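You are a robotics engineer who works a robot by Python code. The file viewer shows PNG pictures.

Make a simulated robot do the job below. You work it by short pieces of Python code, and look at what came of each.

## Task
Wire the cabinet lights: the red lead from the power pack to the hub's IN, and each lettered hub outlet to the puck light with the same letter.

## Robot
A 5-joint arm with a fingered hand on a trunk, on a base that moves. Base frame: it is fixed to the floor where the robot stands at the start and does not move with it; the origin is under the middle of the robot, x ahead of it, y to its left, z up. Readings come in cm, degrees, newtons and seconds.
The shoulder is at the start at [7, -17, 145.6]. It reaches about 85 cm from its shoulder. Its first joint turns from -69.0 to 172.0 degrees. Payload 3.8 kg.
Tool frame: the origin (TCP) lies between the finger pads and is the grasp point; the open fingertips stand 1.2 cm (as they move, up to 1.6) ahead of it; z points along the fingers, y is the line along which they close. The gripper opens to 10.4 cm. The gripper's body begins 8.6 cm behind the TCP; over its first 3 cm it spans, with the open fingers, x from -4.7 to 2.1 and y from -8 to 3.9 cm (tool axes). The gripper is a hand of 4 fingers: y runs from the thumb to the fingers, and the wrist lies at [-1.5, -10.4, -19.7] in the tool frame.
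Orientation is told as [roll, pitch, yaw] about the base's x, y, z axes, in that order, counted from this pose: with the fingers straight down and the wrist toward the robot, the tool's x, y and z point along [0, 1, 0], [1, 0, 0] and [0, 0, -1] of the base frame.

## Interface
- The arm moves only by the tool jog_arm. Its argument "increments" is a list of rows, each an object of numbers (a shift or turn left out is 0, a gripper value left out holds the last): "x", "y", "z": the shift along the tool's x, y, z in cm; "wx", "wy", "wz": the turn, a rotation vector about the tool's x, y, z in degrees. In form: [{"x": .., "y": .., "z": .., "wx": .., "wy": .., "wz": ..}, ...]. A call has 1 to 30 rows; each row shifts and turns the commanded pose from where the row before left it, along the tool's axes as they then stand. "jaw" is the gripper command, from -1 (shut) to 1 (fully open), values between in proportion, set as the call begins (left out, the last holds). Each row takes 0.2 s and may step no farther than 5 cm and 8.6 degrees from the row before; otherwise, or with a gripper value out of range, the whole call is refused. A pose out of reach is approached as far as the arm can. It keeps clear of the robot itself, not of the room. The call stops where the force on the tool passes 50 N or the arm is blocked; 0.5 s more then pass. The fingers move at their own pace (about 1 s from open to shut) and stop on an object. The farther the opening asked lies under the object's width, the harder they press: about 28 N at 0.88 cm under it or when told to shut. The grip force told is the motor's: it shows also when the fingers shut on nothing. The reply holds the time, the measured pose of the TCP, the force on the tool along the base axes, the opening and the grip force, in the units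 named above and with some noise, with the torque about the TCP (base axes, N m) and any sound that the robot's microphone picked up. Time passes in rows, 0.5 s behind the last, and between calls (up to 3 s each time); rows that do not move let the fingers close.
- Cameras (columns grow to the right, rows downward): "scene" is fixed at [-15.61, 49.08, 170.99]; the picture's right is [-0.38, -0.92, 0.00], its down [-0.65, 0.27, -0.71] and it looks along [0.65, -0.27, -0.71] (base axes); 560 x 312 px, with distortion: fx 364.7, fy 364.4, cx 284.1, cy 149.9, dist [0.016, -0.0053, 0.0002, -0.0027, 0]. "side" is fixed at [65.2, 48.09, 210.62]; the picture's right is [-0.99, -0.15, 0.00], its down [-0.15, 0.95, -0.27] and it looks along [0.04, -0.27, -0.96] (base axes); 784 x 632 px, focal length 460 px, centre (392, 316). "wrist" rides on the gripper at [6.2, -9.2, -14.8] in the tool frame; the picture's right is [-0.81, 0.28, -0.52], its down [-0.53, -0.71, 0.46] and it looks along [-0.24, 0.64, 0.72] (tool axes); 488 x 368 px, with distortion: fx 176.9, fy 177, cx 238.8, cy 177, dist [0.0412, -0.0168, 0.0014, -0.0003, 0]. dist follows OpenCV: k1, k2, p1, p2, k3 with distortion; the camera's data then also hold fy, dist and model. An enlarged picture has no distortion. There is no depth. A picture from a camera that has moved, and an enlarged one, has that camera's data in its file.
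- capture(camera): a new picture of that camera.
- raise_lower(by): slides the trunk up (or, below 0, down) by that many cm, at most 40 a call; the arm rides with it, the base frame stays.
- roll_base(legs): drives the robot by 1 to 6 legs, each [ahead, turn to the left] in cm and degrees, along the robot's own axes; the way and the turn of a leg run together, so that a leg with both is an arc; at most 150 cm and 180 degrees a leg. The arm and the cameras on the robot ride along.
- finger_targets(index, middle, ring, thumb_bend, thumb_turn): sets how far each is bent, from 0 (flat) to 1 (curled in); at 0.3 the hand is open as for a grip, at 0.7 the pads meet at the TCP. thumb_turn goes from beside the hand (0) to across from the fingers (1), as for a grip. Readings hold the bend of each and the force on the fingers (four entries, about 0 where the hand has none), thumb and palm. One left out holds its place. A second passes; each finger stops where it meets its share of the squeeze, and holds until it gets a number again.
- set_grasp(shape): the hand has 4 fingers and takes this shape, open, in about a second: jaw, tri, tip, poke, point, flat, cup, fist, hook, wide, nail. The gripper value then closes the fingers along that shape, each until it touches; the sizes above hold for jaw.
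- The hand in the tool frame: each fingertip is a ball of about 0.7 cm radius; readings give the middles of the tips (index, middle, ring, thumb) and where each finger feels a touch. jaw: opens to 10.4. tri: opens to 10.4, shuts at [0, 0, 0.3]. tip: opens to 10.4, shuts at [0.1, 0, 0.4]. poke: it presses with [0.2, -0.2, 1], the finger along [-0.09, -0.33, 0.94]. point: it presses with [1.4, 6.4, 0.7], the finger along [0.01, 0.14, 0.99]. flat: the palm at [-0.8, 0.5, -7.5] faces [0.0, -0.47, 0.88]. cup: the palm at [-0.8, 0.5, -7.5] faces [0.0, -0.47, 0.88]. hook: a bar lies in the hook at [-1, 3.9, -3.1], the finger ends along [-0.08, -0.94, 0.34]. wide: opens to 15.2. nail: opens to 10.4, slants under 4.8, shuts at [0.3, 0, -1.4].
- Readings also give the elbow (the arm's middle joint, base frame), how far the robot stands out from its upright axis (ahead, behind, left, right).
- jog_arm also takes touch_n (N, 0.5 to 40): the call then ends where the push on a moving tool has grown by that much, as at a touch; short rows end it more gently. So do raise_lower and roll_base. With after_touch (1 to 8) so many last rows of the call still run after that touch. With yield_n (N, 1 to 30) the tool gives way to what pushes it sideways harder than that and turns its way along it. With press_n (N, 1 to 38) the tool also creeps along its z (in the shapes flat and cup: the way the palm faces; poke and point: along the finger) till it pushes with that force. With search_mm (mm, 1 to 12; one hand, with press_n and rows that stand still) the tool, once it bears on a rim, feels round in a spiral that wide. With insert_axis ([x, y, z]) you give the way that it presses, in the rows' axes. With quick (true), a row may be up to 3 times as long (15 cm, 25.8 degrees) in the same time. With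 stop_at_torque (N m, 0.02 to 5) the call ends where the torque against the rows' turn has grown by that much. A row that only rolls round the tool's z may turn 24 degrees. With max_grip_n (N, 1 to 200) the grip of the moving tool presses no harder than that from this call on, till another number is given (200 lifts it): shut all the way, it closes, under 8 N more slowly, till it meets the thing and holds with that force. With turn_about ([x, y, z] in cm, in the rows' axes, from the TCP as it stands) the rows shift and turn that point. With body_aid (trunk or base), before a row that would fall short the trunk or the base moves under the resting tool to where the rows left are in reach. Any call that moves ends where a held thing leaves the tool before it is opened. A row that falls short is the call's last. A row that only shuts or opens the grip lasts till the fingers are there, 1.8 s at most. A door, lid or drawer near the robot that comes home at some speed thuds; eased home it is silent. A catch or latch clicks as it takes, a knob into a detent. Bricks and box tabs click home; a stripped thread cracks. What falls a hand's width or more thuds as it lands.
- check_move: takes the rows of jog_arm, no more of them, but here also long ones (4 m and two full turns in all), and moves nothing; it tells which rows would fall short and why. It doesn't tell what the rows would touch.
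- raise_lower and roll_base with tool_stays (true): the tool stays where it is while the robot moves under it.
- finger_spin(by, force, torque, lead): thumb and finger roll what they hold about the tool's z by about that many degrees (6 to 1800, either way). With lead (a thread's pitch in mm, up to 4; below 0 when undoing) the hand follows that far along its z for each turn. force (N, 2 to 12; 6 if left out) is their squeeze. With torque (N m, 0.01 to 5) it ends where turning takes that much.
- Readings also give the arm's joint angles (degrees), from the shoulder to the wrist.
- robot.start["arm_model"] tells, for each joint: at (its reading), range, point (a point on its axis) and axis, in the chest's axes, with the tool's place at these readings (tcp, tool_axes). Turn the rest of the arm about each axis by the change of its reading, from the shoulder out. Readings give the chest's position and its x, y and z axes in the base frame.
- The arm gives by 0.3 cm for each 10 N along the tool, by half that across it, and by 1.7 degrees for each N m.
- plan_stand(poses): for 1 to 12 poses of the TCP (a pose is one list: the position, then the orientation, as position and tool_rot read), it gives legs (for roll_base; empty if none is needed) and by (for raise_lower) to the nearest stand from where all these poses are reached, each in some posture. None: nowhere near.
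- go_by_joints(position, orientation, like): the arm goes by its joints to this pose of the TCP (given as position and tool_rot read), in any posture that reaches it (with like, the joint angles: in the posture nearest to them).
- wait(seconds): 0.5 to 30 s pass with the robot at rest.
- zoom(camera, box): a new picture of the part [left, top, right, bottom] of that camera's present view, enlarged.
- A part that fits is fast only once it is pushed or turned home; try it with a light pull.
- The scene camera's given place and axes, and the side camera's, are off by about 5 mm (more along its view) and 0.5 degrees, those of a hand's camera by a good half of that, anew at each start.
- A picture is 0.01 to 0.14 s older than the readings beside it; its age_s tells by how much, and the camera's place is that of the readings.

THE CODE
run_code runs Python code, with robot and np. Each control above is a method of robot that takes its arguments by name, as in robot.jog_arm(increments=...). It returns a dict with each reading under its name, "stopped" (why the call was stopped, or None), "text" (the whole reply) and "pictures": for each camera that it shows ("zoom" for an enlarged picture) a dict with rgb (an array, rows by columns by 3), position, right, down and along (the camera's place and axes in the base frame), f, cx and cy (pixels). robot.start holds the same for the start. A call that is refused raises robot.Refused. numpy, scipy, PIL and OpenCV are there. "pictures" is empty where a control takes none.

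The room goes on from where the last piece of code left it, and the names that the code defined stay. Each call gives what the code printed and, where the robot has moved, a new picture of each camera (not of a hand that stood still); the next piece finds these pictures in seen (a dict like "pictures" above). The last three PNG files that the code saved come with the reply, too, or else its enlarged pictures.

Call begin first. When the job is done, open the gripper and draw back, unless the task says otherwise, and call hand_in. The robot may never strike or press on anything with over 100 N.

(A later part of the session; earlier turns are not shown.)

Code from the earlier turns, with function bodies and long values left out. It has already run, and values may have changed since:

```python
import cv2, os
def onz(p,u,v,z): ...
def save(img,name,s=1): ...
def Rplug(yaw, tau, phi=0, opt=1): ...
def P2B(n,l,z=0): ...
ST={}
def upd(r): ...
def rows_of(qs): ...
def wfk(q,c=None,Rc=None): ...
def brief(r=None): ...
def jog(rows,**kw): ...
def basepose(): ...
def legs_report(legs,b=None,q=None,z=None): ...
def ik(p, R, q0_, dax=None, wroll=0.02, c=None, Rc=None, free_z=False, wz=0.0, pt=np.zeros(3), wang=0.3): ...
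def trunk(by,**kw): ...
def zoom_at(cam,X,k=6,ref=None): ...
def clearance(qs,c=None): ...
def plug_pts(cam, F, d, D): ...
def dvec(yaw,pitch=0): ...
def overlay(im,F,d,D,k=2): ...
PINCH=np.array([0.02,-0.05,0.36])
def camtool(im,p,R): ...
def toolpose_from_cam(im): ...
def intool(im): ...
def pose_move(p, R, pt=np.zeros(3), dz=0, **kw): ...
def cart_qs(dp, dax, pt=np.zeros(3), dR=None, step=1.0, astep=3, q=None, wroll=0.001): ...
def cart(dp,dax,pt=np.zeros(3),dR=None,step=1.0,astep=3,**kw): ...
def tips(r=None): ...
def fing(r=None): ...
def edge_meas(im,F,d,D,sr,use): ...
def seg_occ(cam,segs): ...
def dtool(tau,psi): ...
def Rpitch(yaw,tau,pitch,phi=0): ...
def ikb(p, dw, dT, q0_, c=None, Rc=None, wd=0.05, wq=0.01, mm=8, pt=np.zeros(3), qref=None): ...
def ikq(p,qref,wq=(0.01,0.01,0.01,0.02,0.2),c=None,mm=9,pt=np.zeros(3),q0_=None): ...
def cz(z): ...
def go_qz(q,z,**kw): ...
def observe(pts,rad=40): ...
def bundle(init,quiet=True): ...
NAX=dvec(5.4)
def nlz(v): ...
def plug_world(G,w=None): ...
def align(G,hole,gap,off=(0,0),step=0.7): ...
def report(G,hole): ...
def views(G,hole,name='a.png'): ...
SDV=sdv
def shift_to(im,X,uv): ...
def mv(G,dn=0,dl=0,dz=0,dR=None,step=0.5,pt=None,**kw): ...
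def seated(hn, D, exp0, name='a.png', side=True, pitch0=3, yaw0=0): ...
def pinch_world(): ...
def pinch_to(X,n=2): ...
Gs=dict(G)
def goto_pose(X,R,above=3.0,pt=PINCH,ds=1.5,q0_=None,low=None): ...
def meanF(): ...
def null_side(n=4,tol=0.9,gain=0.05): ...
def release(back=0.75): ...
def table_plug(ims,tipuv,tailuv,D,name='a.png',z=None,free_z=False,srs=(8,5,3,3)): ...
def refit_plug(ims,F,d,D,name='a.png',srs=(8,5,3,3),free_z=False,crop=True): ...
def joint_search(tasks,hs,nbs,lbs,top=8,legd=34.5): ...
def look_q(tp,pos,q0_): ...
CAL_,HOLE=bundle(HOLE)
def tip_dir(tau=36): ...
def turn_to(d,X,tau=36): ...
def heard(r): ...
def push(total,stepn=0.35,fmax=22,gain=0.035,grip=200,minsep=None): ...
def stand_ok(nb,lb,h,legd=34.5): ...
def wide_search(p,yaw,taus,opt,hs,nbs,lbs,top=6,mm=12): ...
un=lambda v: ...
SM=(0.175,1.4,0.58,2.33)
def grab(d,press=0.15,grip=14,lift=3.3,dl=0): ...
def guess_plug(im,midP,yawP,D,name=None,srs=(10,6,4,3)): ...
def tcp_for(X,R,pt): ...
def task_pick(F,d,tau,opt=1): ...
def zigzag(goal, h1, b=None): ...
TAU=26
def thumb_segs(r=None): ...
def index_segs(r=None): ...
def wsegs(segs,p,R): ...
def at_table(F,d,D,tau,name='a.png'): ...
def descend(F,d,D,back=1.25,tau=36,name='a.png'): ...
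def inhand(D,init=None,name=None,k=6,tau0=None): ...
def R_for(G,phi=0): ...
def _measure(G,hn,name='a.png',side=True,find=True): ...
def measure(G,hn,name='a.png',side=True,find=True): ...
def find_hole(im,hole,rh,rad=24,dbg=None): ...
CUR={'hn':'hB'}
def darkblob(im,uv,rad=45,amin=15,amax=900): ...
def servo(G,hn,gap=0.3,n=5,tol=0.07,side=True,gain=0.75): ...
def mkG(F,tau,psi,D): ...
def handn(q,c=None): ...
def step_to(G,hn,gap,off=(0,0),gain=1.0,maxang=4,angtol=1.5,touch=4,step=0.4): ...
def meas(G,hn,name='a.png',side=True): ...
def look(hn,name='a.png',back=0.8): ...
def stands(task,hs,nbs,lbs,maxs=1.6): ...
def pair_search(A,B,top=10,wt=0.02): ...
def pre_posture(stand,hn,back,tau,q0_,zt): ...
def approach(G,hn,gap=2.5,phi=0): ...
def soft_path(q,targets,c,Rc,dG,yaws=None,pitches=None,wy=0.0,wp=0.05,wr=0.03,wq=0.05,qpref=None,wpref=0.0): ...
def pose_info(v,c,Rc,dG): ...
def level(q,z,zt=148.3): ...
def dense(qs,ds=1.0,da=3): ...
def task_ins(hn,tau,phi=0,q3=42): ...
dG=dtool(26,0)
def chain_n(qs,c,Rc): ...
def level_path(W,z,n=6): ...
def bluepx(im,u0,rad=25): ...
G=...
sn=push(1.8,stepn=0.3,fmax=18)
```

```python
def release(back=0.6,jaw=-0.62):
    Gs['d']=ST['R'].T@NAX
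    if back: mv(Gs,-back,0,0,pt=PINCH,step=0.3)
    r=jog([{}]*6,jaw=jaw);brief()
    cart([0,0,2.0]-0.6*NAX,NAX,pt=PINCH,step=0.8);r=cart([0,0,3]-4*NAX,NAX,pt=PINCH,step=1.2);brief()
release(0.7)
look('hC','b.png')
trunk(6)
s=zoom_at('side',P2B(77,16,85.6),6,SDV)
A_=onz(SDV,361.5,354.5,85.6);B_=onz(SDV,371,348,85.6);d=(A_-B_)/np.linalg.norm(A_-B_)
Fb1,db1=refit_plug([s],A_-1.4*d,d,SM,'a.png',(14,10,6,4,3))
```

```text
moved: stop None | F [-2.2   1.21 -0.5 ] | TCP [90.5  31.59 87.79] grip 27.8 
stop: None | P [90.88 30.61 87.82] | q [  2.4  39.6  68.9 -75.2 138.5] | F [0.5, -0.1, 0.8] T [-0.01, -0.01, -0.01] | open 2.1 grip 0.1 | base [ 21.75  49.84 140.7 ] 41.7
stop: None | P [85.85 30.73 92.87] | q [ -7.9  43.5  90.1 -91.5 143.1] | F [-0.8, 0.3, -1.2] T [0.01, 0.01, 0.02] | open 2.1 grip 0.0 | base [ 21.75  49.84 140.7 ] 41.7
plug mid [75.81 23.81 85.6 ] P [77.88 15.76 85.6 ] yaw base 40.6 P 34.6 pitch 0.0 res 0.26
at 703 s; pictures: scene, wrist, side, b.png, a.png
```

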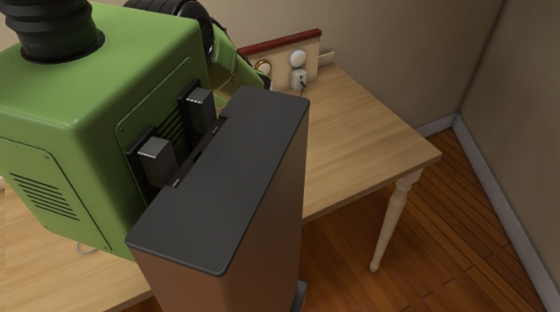

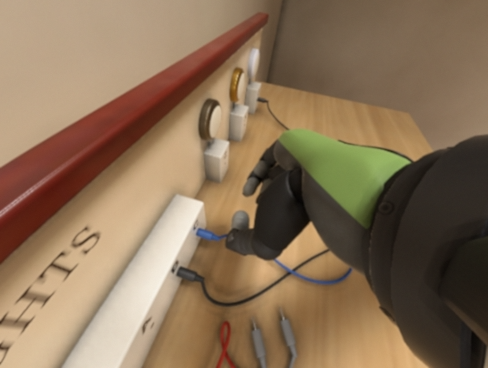

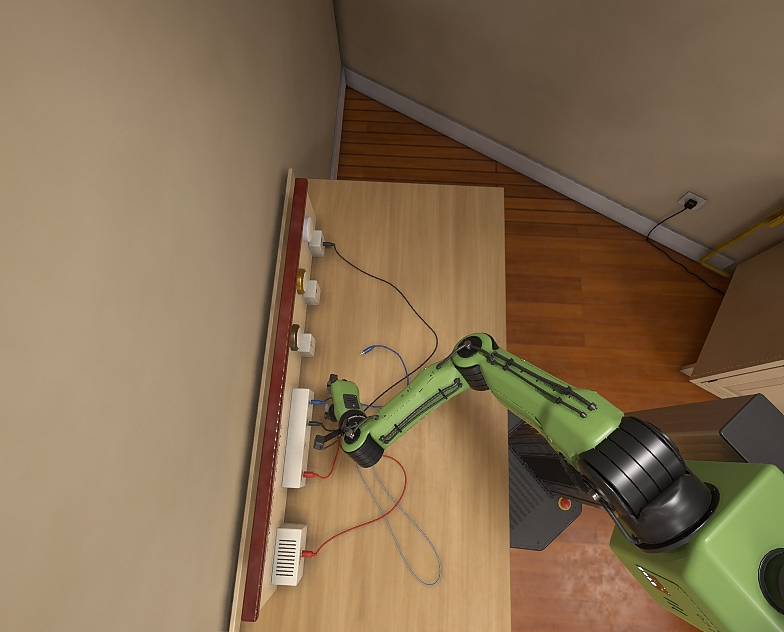

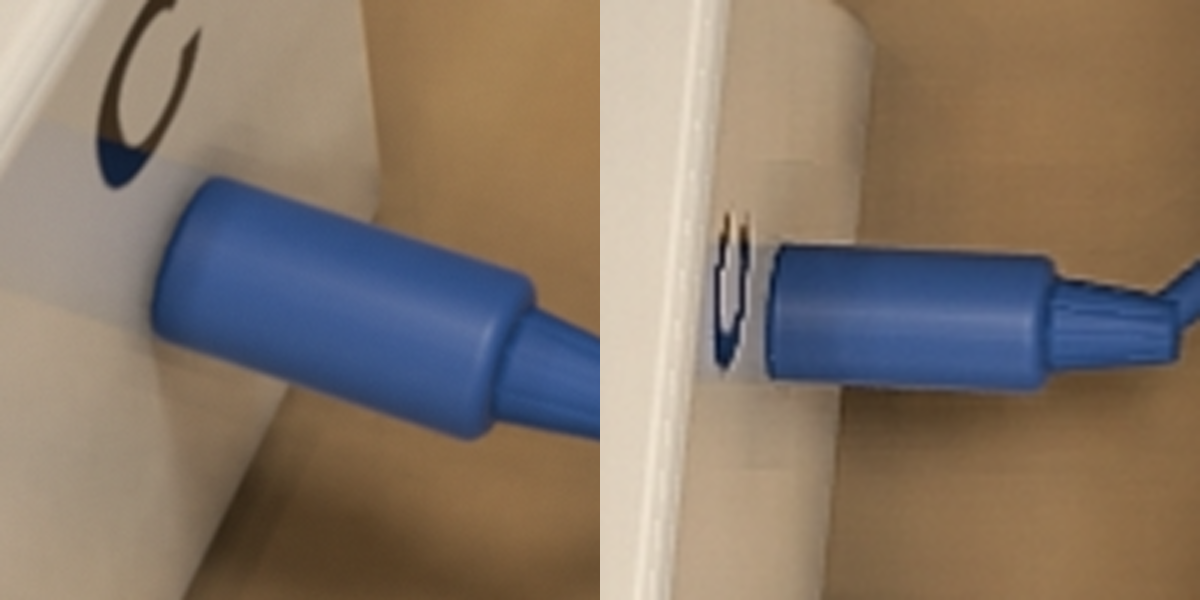

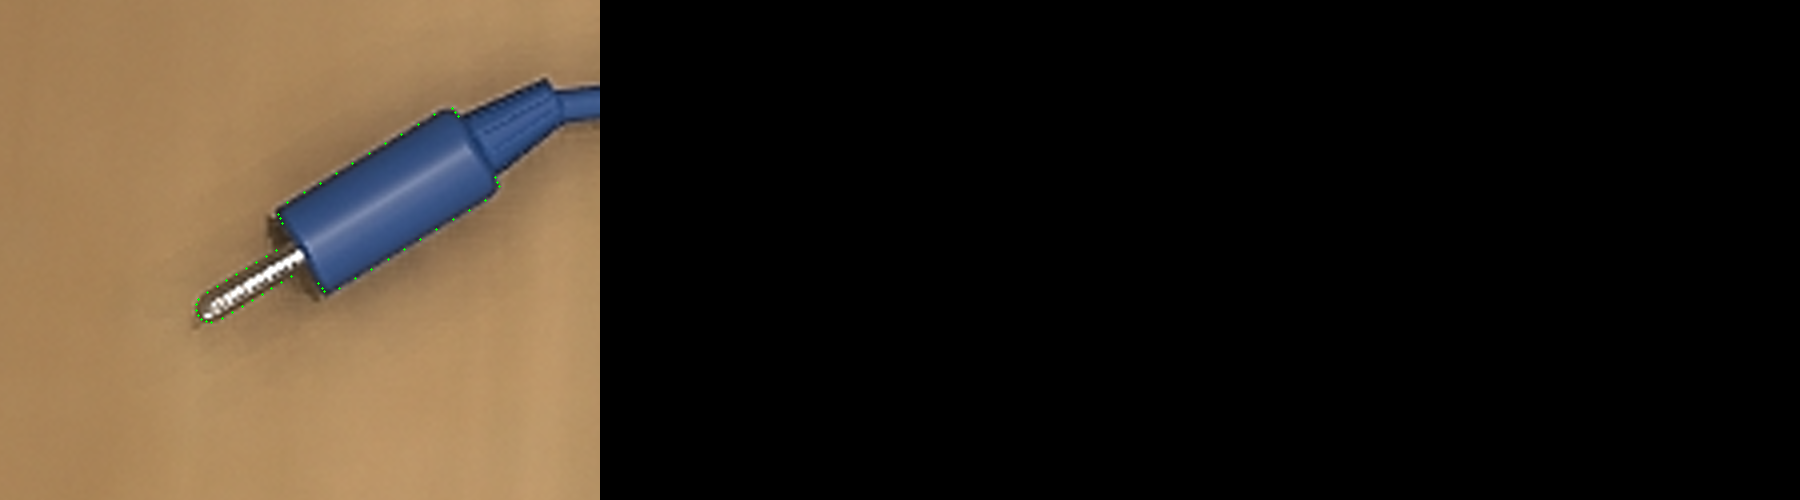

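```python
o3=joint_search([task_pick(Fb1,db1,TAU),task_ins('C',TAU,0,50)],range(15,60,5),range(10,30,2),range(30,58,2),top=10)
print(basepose())
```

```text
1.48 (25, 24, 52) [(np.float64(135.2), [-34.0, 57.0, 92.0, -42.0, 130.0]), (np.float64(130.6), [11.0, 44.0, 74.0, -79.0, 118.0])]
1.53 (35, 22, 42) [(np.float64(131.6), [-44.0, 66.0, 106.0, -58.0, 149.0]), (np.float64(131.9), [7.0, 45.0, 77.0, -85.0, 128.0])]
1.54 (30, 22, 48) [(np.float64(134.0), [-37.0, 60.0, 96.0, -47.0, 137.0]), (np.float64(131.5), [10.0, 45.0, 72.0, -80.0, 122.0])]
1.54 (30, 22, 50) [(np.float64(133.7), [-41.0, 63.0, 94.0, -44.0, 142.0]), (np.float64(133.5), [10.0, 45.0, 67.0, -74.0, 122.0])]
1.54 (25, 24, 50) [(np.float64(134.5), [-33.0, 56.0, 96.0, -46.0, 129.0]), (np.float64(128.1), [11.0, 44.0, 80.0, -85.0, 118.0])]
1.56 (35, 20, 46) [(np.float64(134.3), [-40.0, 62.0, 94.0, -48.0, 144.0]), (np.float64(134.4), [10.0, 45.0, 63.0, -74.0, 126.0])]
1.57 (35, 20, 44) [(np.float64(134.3), [-37.0, 59.0, 96.0, -51.0, 141.0]), (np.float64(132.4), [10.0, 45.0, 69.0, -80.0, 126.0])]
1.57 (30, 24, 44) [(np.float64(130.6), [-42.0, 65.0, 109.0, -58.0, 144.0]), (np.float64(128.2), [8.0, 44.0, 85.0, -91.0, 124.0])]
1.58 (30, 22, 46) [(np.float64(133.7), [-35.0, 58.0, 99.0, -51.0, 135.0]), (np.float64(129.0), [11.0, 45.0, 78.0, -86.0, 122.0])]
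1.58 (20, 26, 52) [(np.float64(135.9), [-28.0, 51.0, 93.0, -43.0, 118.0]), (np.float64(124.1), [14.0, 43.0, 87.0, -91.0, 112.0])]
[21.83 49.95 41.7 ]
at 703 s; pictures: none, as the robot has not moved
```

```python
legs=[[0,-13.7]];m=legs_report(legs);assert m[0]<90
r=upd(robot.roll_base(legs=legs));brief()
CUR['hn']=None;jog([{}]*3,jaw=-0.62,max_grip_n=11)
X=Fb1-1.3*db1;X[2]=85.8;yw=np.degrees(np.arctan2(db1[1],db1[0]))
goto_pose(X,Rplug(yw,TAU),above=3.0,q0_=[-37,60,93,-44,137],low=90)
F2,d2=descend(Fb1,db1,SM,back=1.3,tau=TAU)
s=zoom_at('side',Fb1,6,SDV);save(cv2.resize(s['rgb'][216:416,292:492],None,fx=3,fy=3,interpolation=cv2.INTER_CUBIC),'b.png')
```

```text
end [21.83 49.95 28.  ] hand max n 88.6 hand l range 16.0 31.0 n min 80.0 hand z 99.7 column max n 26.0 leg dist 39.0 base n min 22.0
stop: None | P [79.96 16.58 99.02] | q [ -7.8  43.5  90.1 -91.4 143.1] | F [0.0, 0.1, 0.6] T [0.02, 0.01, 0.01] | open 2.1 grip 0.0 | base [ 21.89  49.9  146.67] 28.3
plan q [-32.4  55.6  89.9 -42.8 130.2] trunk 135.9 via 146.8 clearance [ 82.98  96.   112.37]
stop: None | P [77.94 15.77 87.22] | q [-32.   55.   89.4 -42.6 129.5] | F [0.1, 0.4, -0.6] T [-0.01, 0.0, -0.02] | open 2.1 grip 0.0 | base [ 21.84  49.85 138.99] 28.4
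touch: the force on the tool changed by as much as was asked; the commanded pose is now the measured one tips z [85.68 85.85] [[-0.26, 2.09, -0.84], None, None, None] [2.1, 0.0, 0.0, 0.0, 0.0, 0.0]
plug mid [75.94 23.77 85.6 ] P [78.01 15.71 85.6 ] yaw base 39.9 P 33.9 pitch -0.0 res 0.65
pinch behind front 1.29, left 0.10, above axis 0.36, yaw err 0.6, roll 0.7
at 717 s; pictures: scene, wrist, side, a.png, b.png
```

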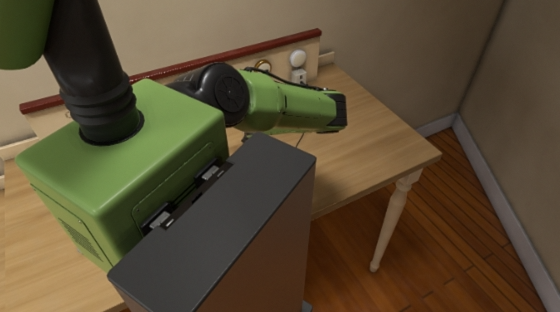

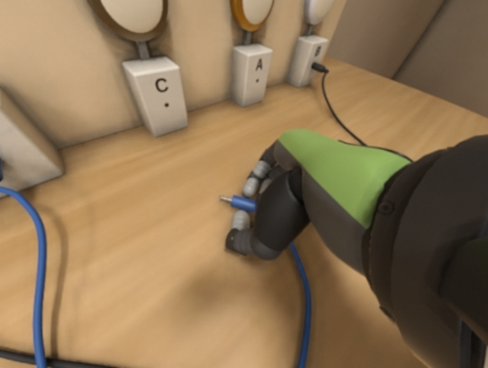

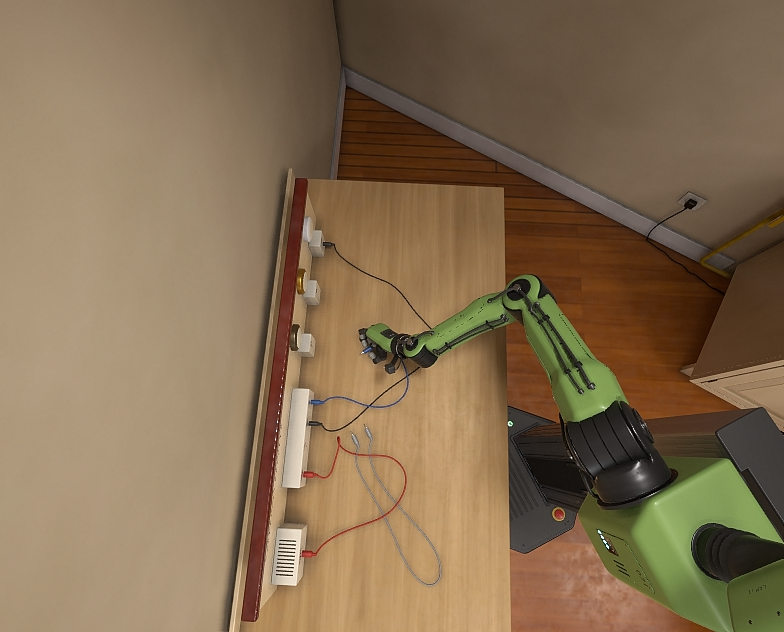

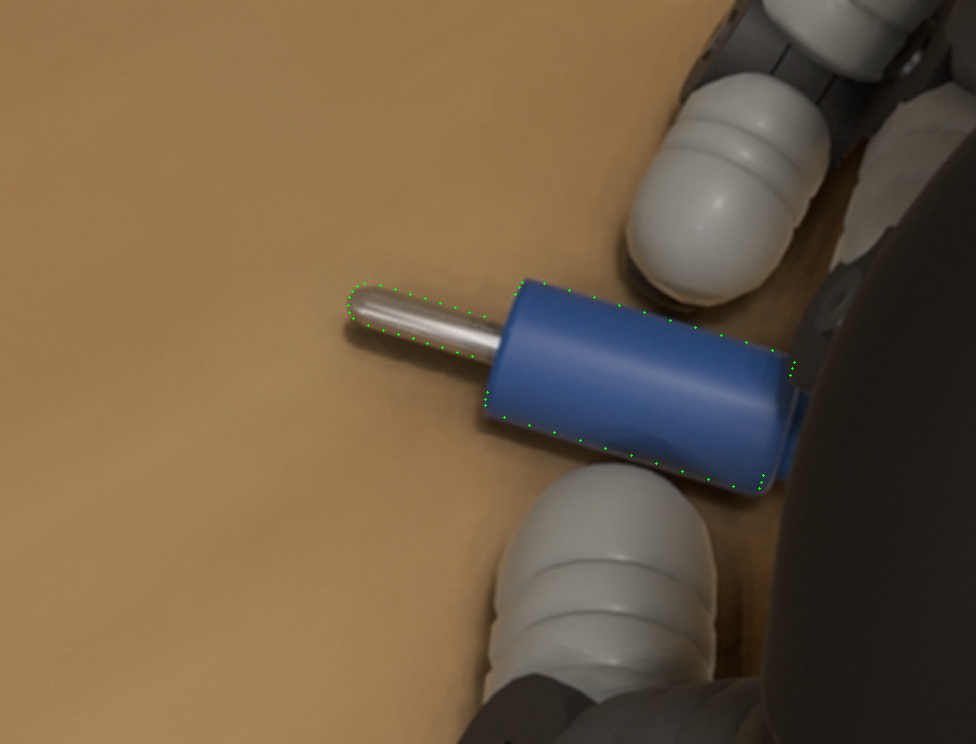

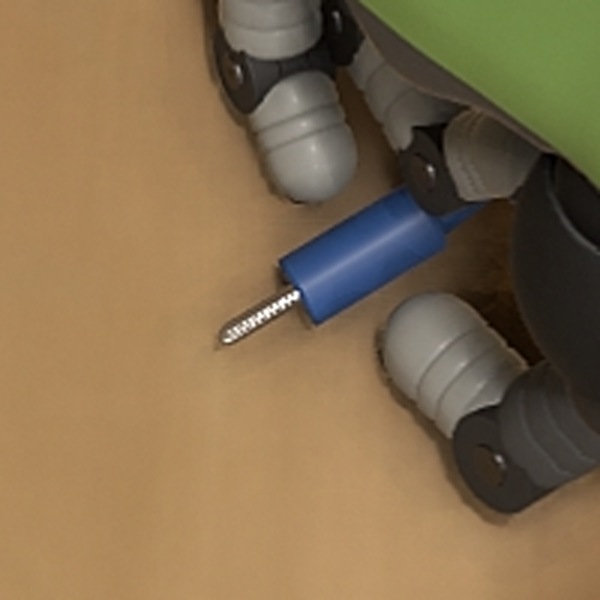

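```python
r=jog([{}]*7,jaw=-1,max_grip_n=11);brief();fing()
r=trunk(4.5);brief();fing()
G=inhand(SM,mkG([1.35,-0.2,-0.55],25.5,0,SM),'b.png');assert abs(G['tau']-26)<6 and r['opening']>0.4
# turn to the insertion yaw at the same place, then approach
qs=cart_qs([0,0,0.5]+3*NAX,wfk(ST['q'])[1]@G['d'],pt=G['tip'],dR=[0,0,-(yw-5.4)],step=0.8,astep=2.5);print(qs[-1],clearance(qs),pose_info(qs[-1],ST['c'],ST['Rc'],dG));assert clearance(qs)[1]>87.5
r=jog(rows_of(qs));brief()
v,e=ik(HOLE['C']+0.3*NAX,R_for(G),ST['q'],free_z=True,pt=G['tip']);print(v,e)
```

```text
stop: None | P [78.17 15.72 84.37] | q [-32.3  55.2  89.  -41.  130.8] | F [0.8, 0.7, -0.1] T [0.05, 0.0, -0.02] | open 0.74 grip 4.9 | base [ 21.82  49.91 136.12] 28.4
   grip 4.9 open 0.74 ff [4.1, 0.1, 0.0, 0.0, 3.8, 0.0] tips [0.47, 0.98, -1.39] [0.12, -1.26, -1.65] touch [[0.16, 0.53, -1.36], None, None, [0.15, -0.7, -1.4]]
stop: None | P [78.17 15.87 88.97] | q [-32.5  55.4  89.3 -41.2 131.2] | F [-0.2, 1.0, 0.1] T [-0.02, -0.01, 0.0] | open 0.74 grip 5.0 | base [ 21.76  49.78 140.59] 28.4
   grip 5.0 open 0.74 ff [3.8, 0.0, 0.0, 0.0, 3.7, 0.0] tips [0.33, 0.98, -1.44] [0.12, -1.26, -1.65] touch [[0.32, 0.54, -1.36], None, None, [0.18, -0.65, -1.49]]
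in hand: F [ 1.31 -0.31 -0.76] tau 30.9 psi -0.9 res 0.56 pinch behind front 1.34 off axis [ 0.06  0.2  -0.1 ] tip px [-123.7   133.15]
[-11.59  43.13  86.69 -75.94 137.97] [ 83.03  89.58 105.91] [80.06 17.01 90.81 -1.01  1.06  2.83]
stop: None | P [80.51 17.02 89.33] | q [-11.6  43.2  86.6 -75.9 137.8] | F [-1.4, -0.6, 0.5] T [0.0, 0.02, 0.01] | open 0.72 grip 5.3 | base [ 21.77  49.8  140.58] 28.4
[  5.87  46.56  77.13 -78.   127.57 -10.22] 6.473044322774513e-11
at 723 s; pictures: scene, wrist, side, b.png
```

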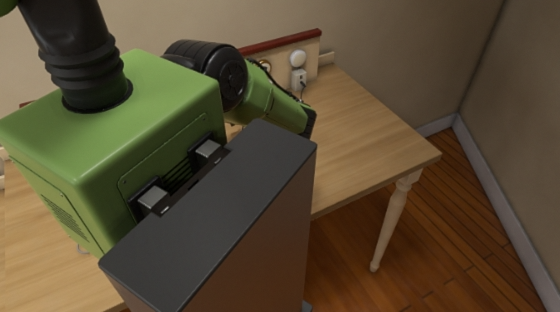

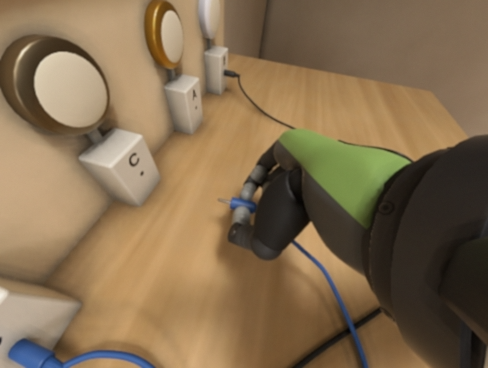

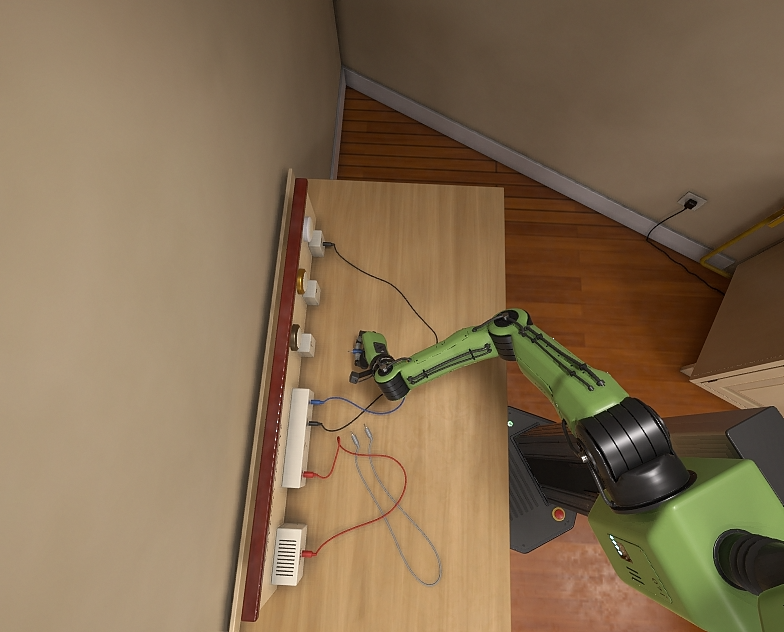

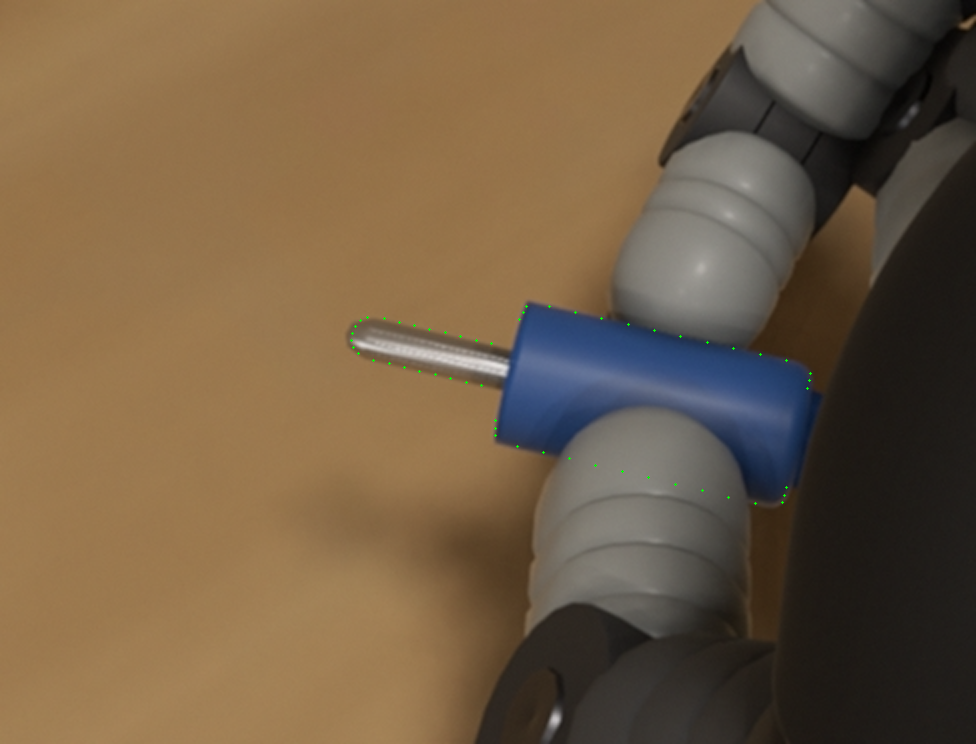

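```python
G=mkG([1.36,-0.3,-0.72],26.5,-2.5,SM)
approach(G,'C')
CUR['hn']='C';G=measure(G,'C',None);G=measure(G,'C','a.png')
```

```text
at hole q [  9.67  44.86  73.11 -80.6  123.46  -9.23] err 1.0856112453438982e-08
clearance [ 90.44  88.05 103.42]
stop: None | P [87.95 15.58 87.97] | q [  3.1  46.1  80.4 -83.9 127.2] | F [0.3, -0.3, -0.5] T [-0.03, 0.0, -0.01] | open 0.63 grip 4.6 | base [ 21.8   49.81 131.7 ] 28.4
tip-hole (n,l,z) [-2.5   0.08  0.07] yaw 0.1 pitch -0.3 roll -2 F [ 0.27 -0.33 -0.5 ] stop None
measured tip-hole [-2.33 -0.07 -0.03] yaw -0.7 pitch -1.6 res 0.26 | in hand F [ 1.3  -0.23 -0.55] tau 27.9 psi -1.7 | hole seen True [-0.15  0.06 -0.1 ]
measured tip-hole [-2.33 -0.08 -0.04] yaw -0.7 pitch -1.8 res 0.25 | in hand F [ 1.3  -0.23 -0.55] tau 28.0 psi -1.7 | hole seen True [-0.15  0.06 -0.1 ]
at 735 s; pictures: scene, wrist, side, a.png
```

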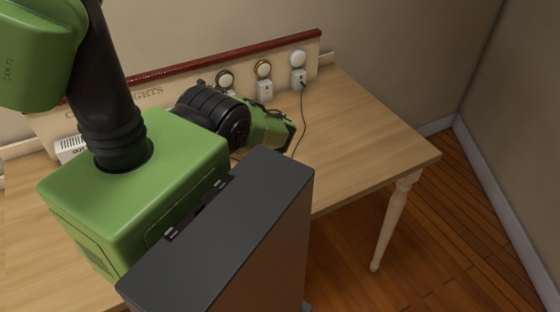

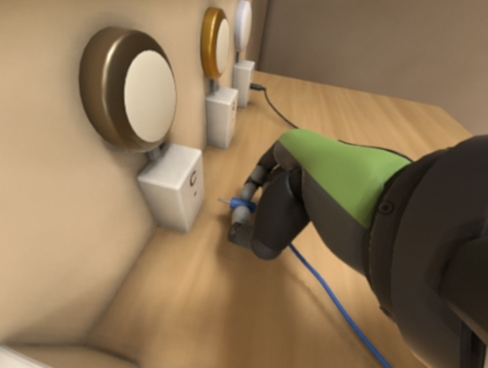

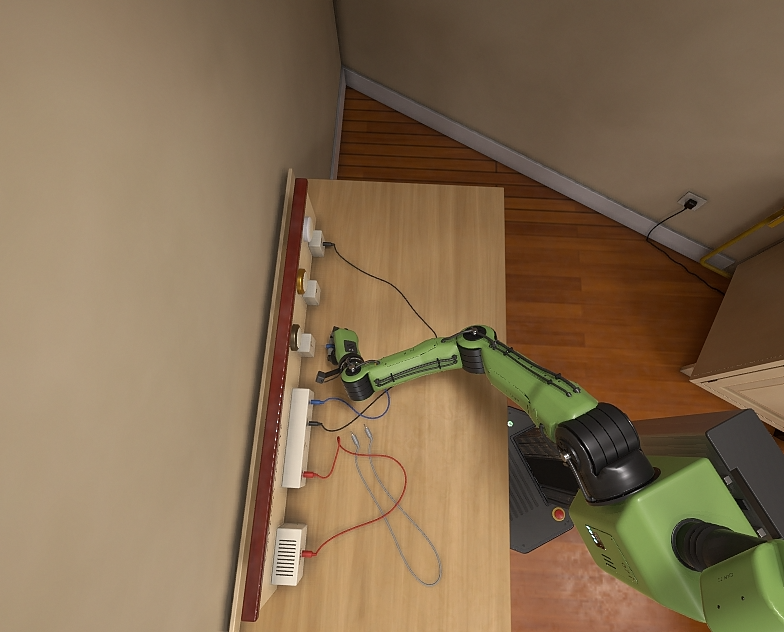

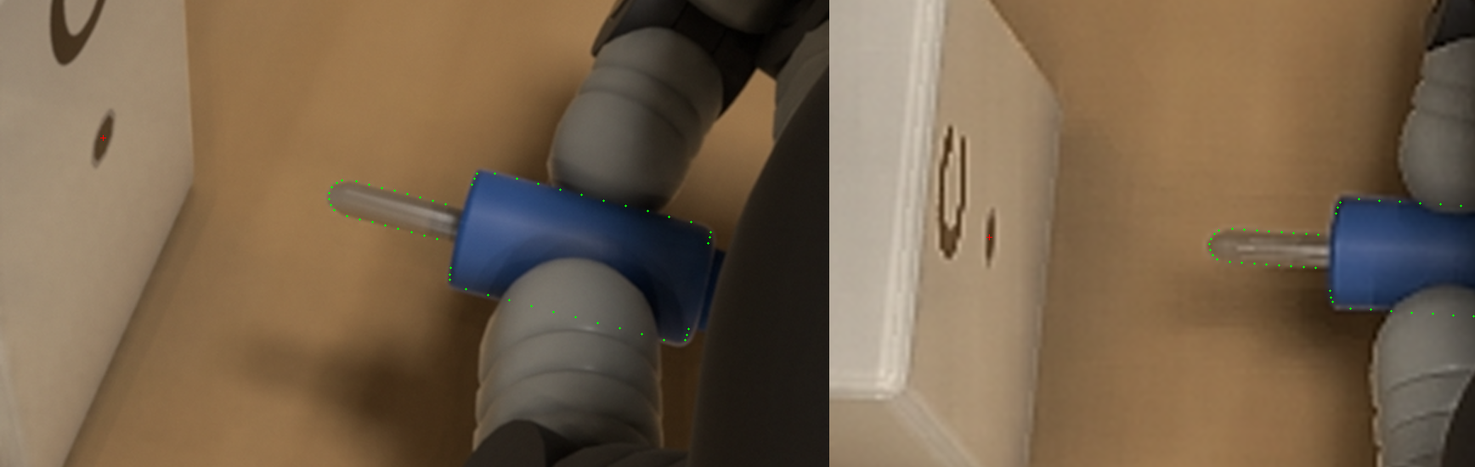

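```python
step_to(G,'C',1.0);G=meas(G,'C',None)
step_to(G,'C',0.3,step=0.25);G=meas(G,'C','a.png')
if np.hypot(*G['err'][1:])>0.1: step_to(G,'C',0.25,step=0.15,gain=0.7);G=meas(G,'C','b.png')
print(ST['q'])
```

```text
moved: stop None | F [-0.32 -0.17  0.3 ] | TCP [89.11 16.58 87.86] grip 4.7 
measured tip-hole [-1.01  0.01 -0.01] yaw -0.3 pitch 0.4 res 0.25 | in hand F [ 1.34 -0.24 -0.64] tau 27.6 psi -1.5 | hole seen True [-0.08  0.1  -0.09]
  moved: stop None | F [ 0.35 -0.54 -0.7 ] | TCP [89.75 16.66 87.93] grip 5.1 
measured tip-hole [-0.29  0.17  0.05] yaw 0.9 pitch 0.4 res 0.26 | in hand F [ 1.36 -0.33 -0.69] tau 28.4 psi -2.5 | hole seen True [-0.15  0.1  -0.1 ]
  moved: stop None | F [ 0.29 -0.13 -0.1 ] | TCP [89.76 16.49 87.71] grip 4.7 
measured tip-hole [-0.34  0.1  -0.02] yaw 1.1 pitch 1.3 res 0.25 | in hand F [ 1.35 -0.32 -0.67] tau 28.2 psi -2.7 | hole seen True [-0.1   0.15 -0.12]
[  5.3  45.6  76.5 -78.4 127.8]
at 738 s; pictures: scene, wrist, side, a.png, b.png
```

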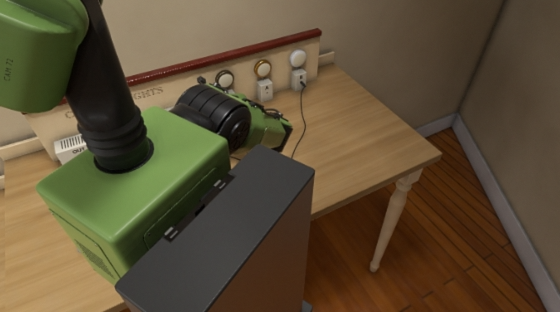

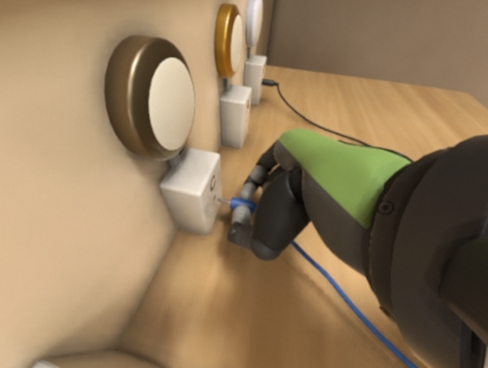

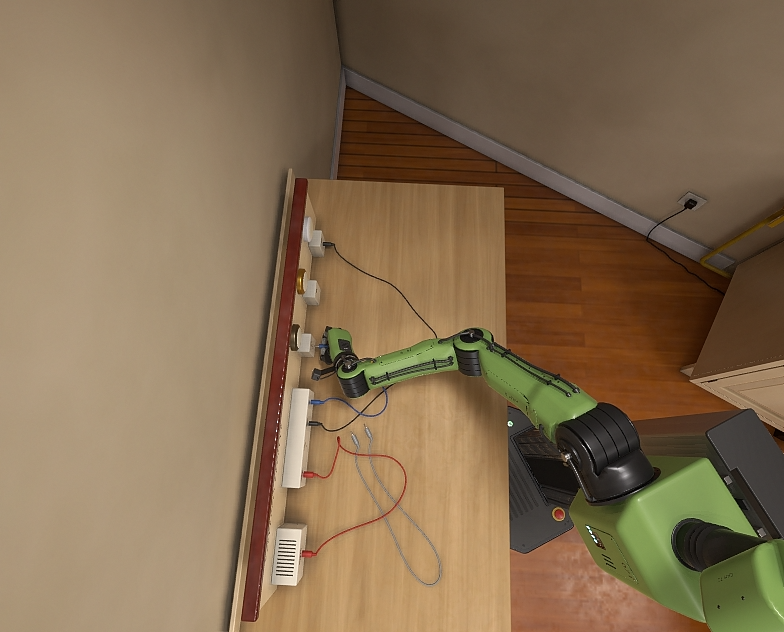

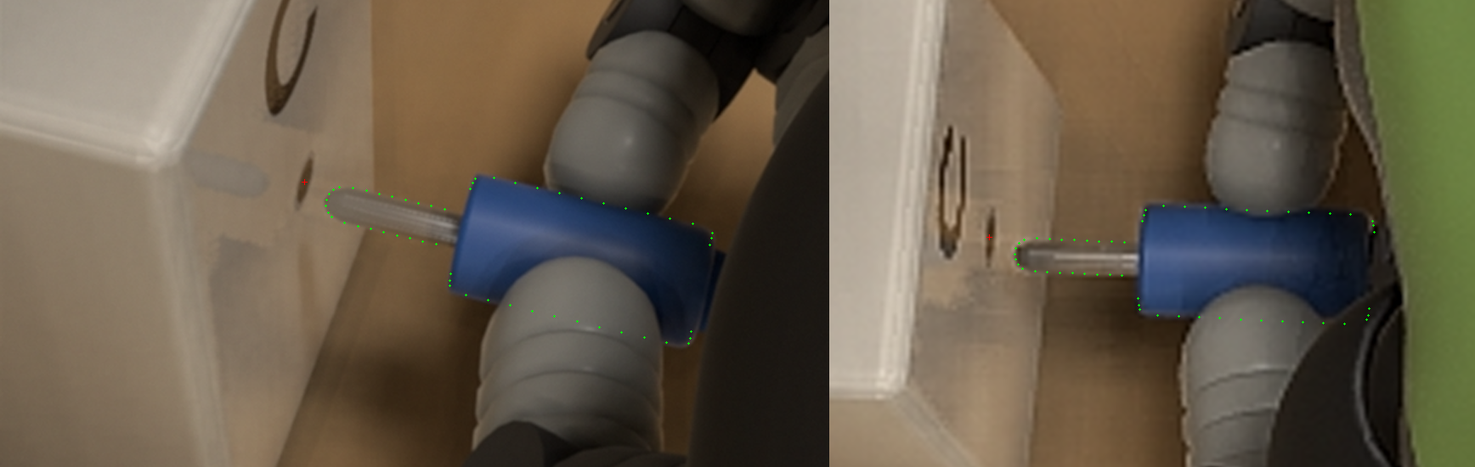

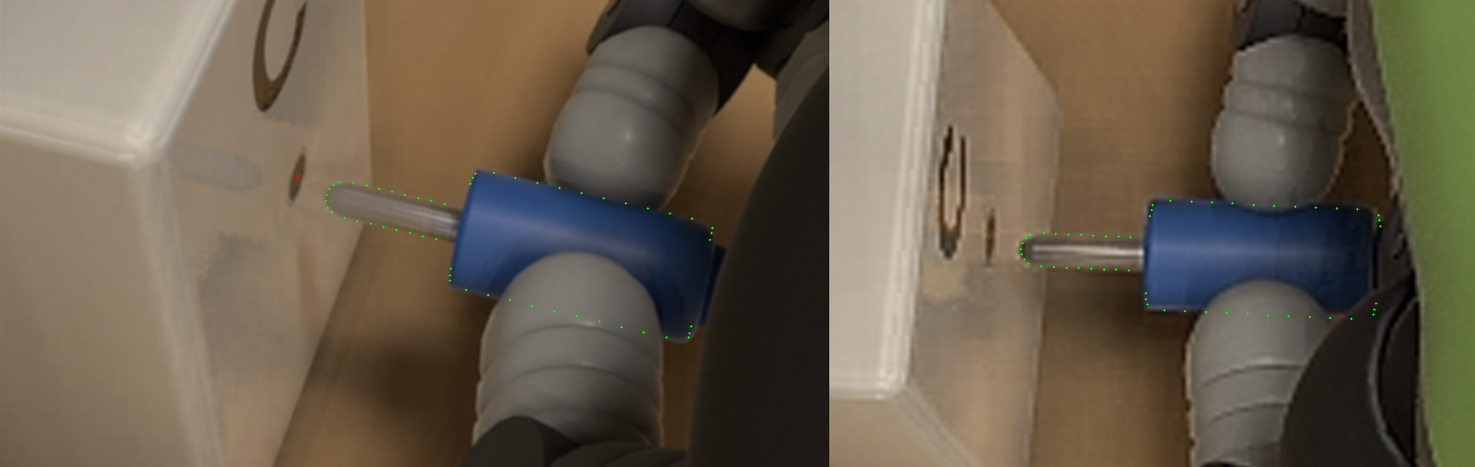

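```python
mv(G,0.12,-0.1,0.0,step=0.1);G=meas(G,'C','a.png')
```

```text
moved: stop None | F [-0.25 -0.48 -0.2 ] | TCP [89.91 16.46 87.76] grip 5.0 
measured tip-hole [-0.22 -0.05 -0.03] yaw 1.2 pitch 1.9 res 0.26 | in hand F [ 1.34 -0.28 -0.63] tau 27.8 psi -2.9 | hole seen True [-0.15  0.02 -0.05]
at 739 s; pictures: scene, wrist, side, a.png
```

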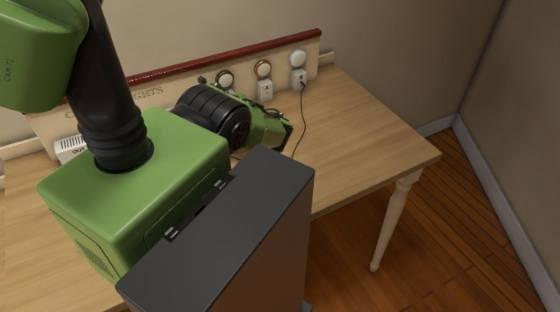

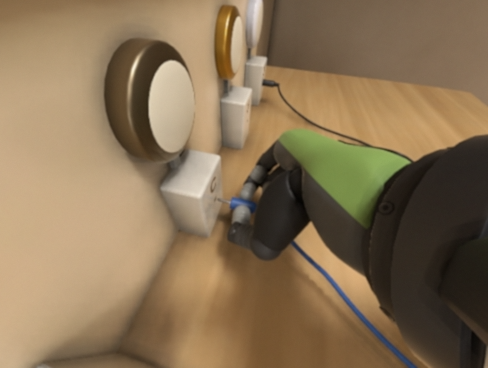

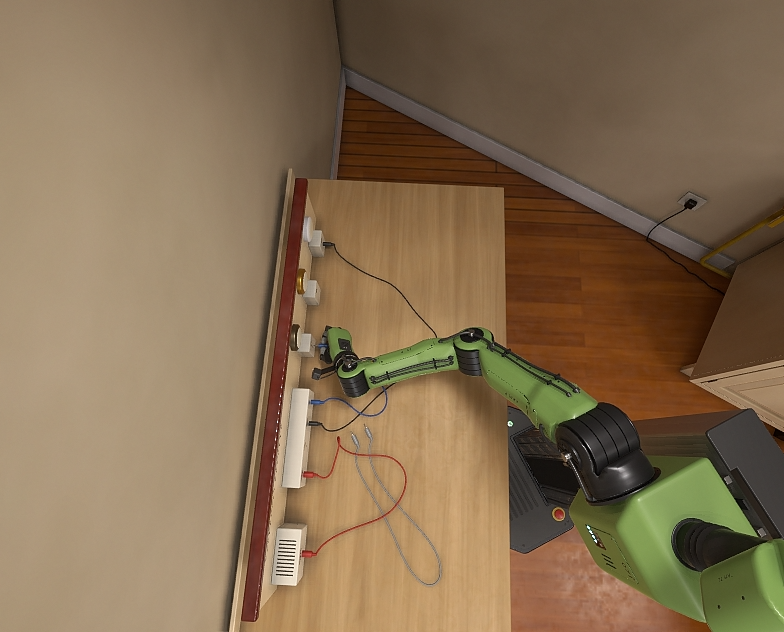

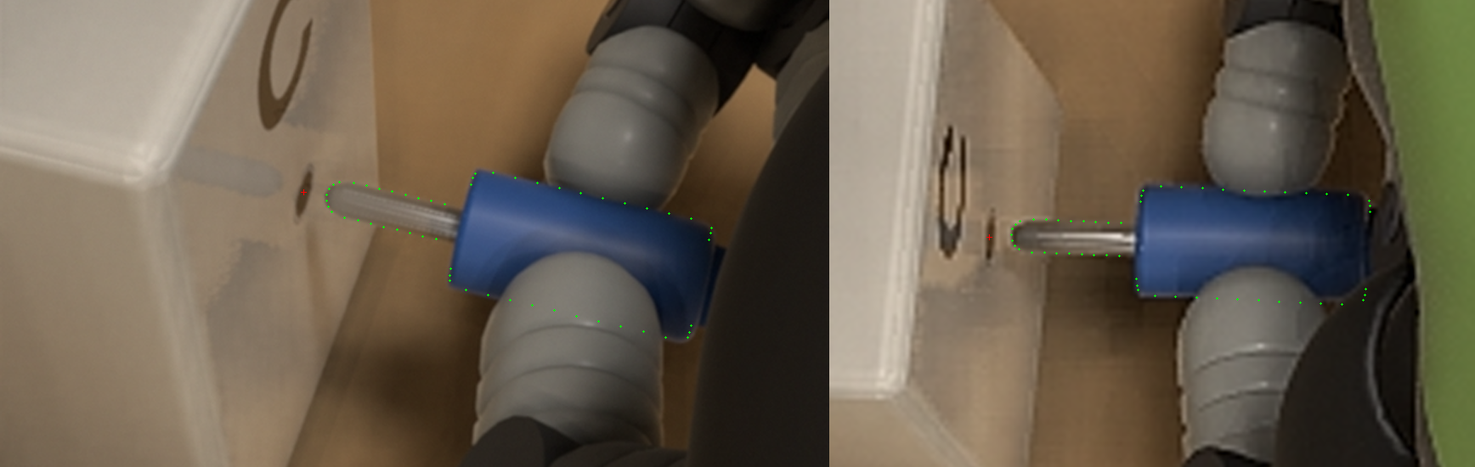

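```python
mv(G,0.82,0.02,0.0,step=0.15,touch_n=3)
look('C','a.png',back=0.6);
```

```text
moved: stop None | F [-1.76  0.47 -0.8 ] | TCP [90.62 16.46 87.64] grip 8.5
at 741 s; pictures: scene, wrist, side, a.png
```

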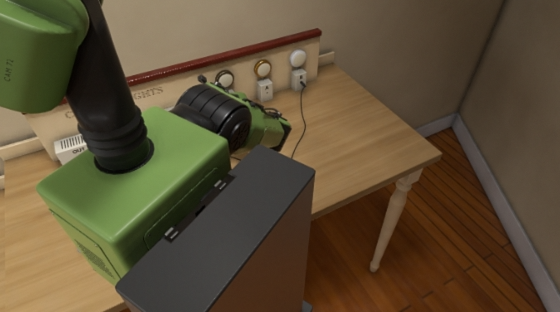

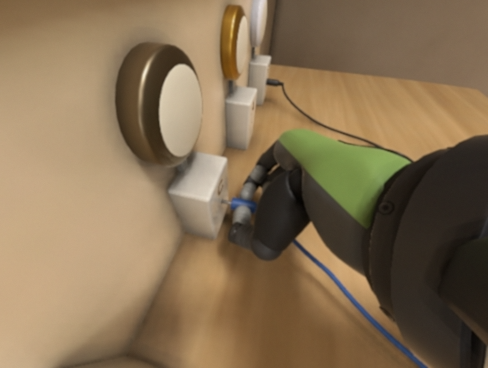

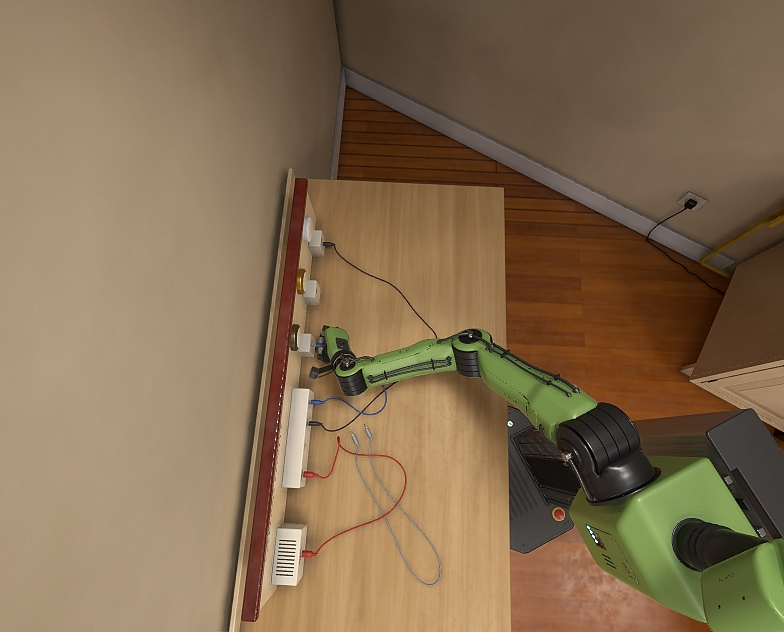

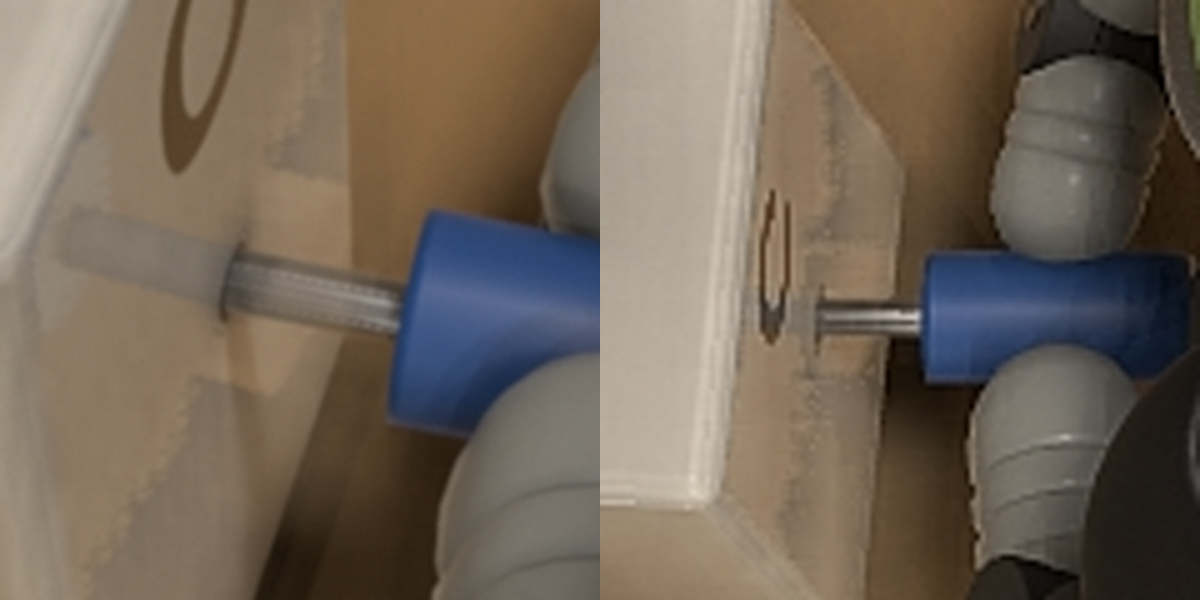

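```python
r=jog([{}]*4,jaw=-1,max_grip_n=200);brief()
sn=push(1.8,stepn=0.3,fmax=18);print(sn)
if sn: push(0.15,stepn=0.15,fmax=18)
look('C','a.png',back=0.6);
```

```text
stop: None | P [90.79 15.56 87.65] | q [  6.5  45.5  74.7 -76.4 127.5] | F [-2.7, 0.1, 0.0] T [-0.01, -0.01, 0.01] | open 0.56 grip 28.2 | base [ 21.74  49.83 131.7 ] 28.4
  0.30 F [-3.41  3.24  0.8 ] TCP [90.93 16.43 87.84] grip 28.3 sep 2.16 [] 
  0.60 F [-8.6   0.41  0.7 ] TCP [91.14 16.53 87.94] grip 27.3 sep 2.16 [] 
  0.90 F [-10.46   0.89   0.  ] TCP [91.25 16.5  87.77] grip 28.0 sep 2.16 [] 
  1.20 F [-8.76 -0.28  0.5 ] TCP [91.47 16.64 87.75] grip 27.6 sep 1.96 [] 
  1.50 F [-10.38   0.68   0.1 ] TCP [91.73 16.57 87.83] grip 27.8 sep 2.20 ['heard: snap'] 
True
  0.15 F [-14.97   0.01  -0.5 ] TCP [91.74 16.57 87.83] grip 28.3 sep 2.21 []
at 748 s; pictures: scene, wrist, side, a.png
```

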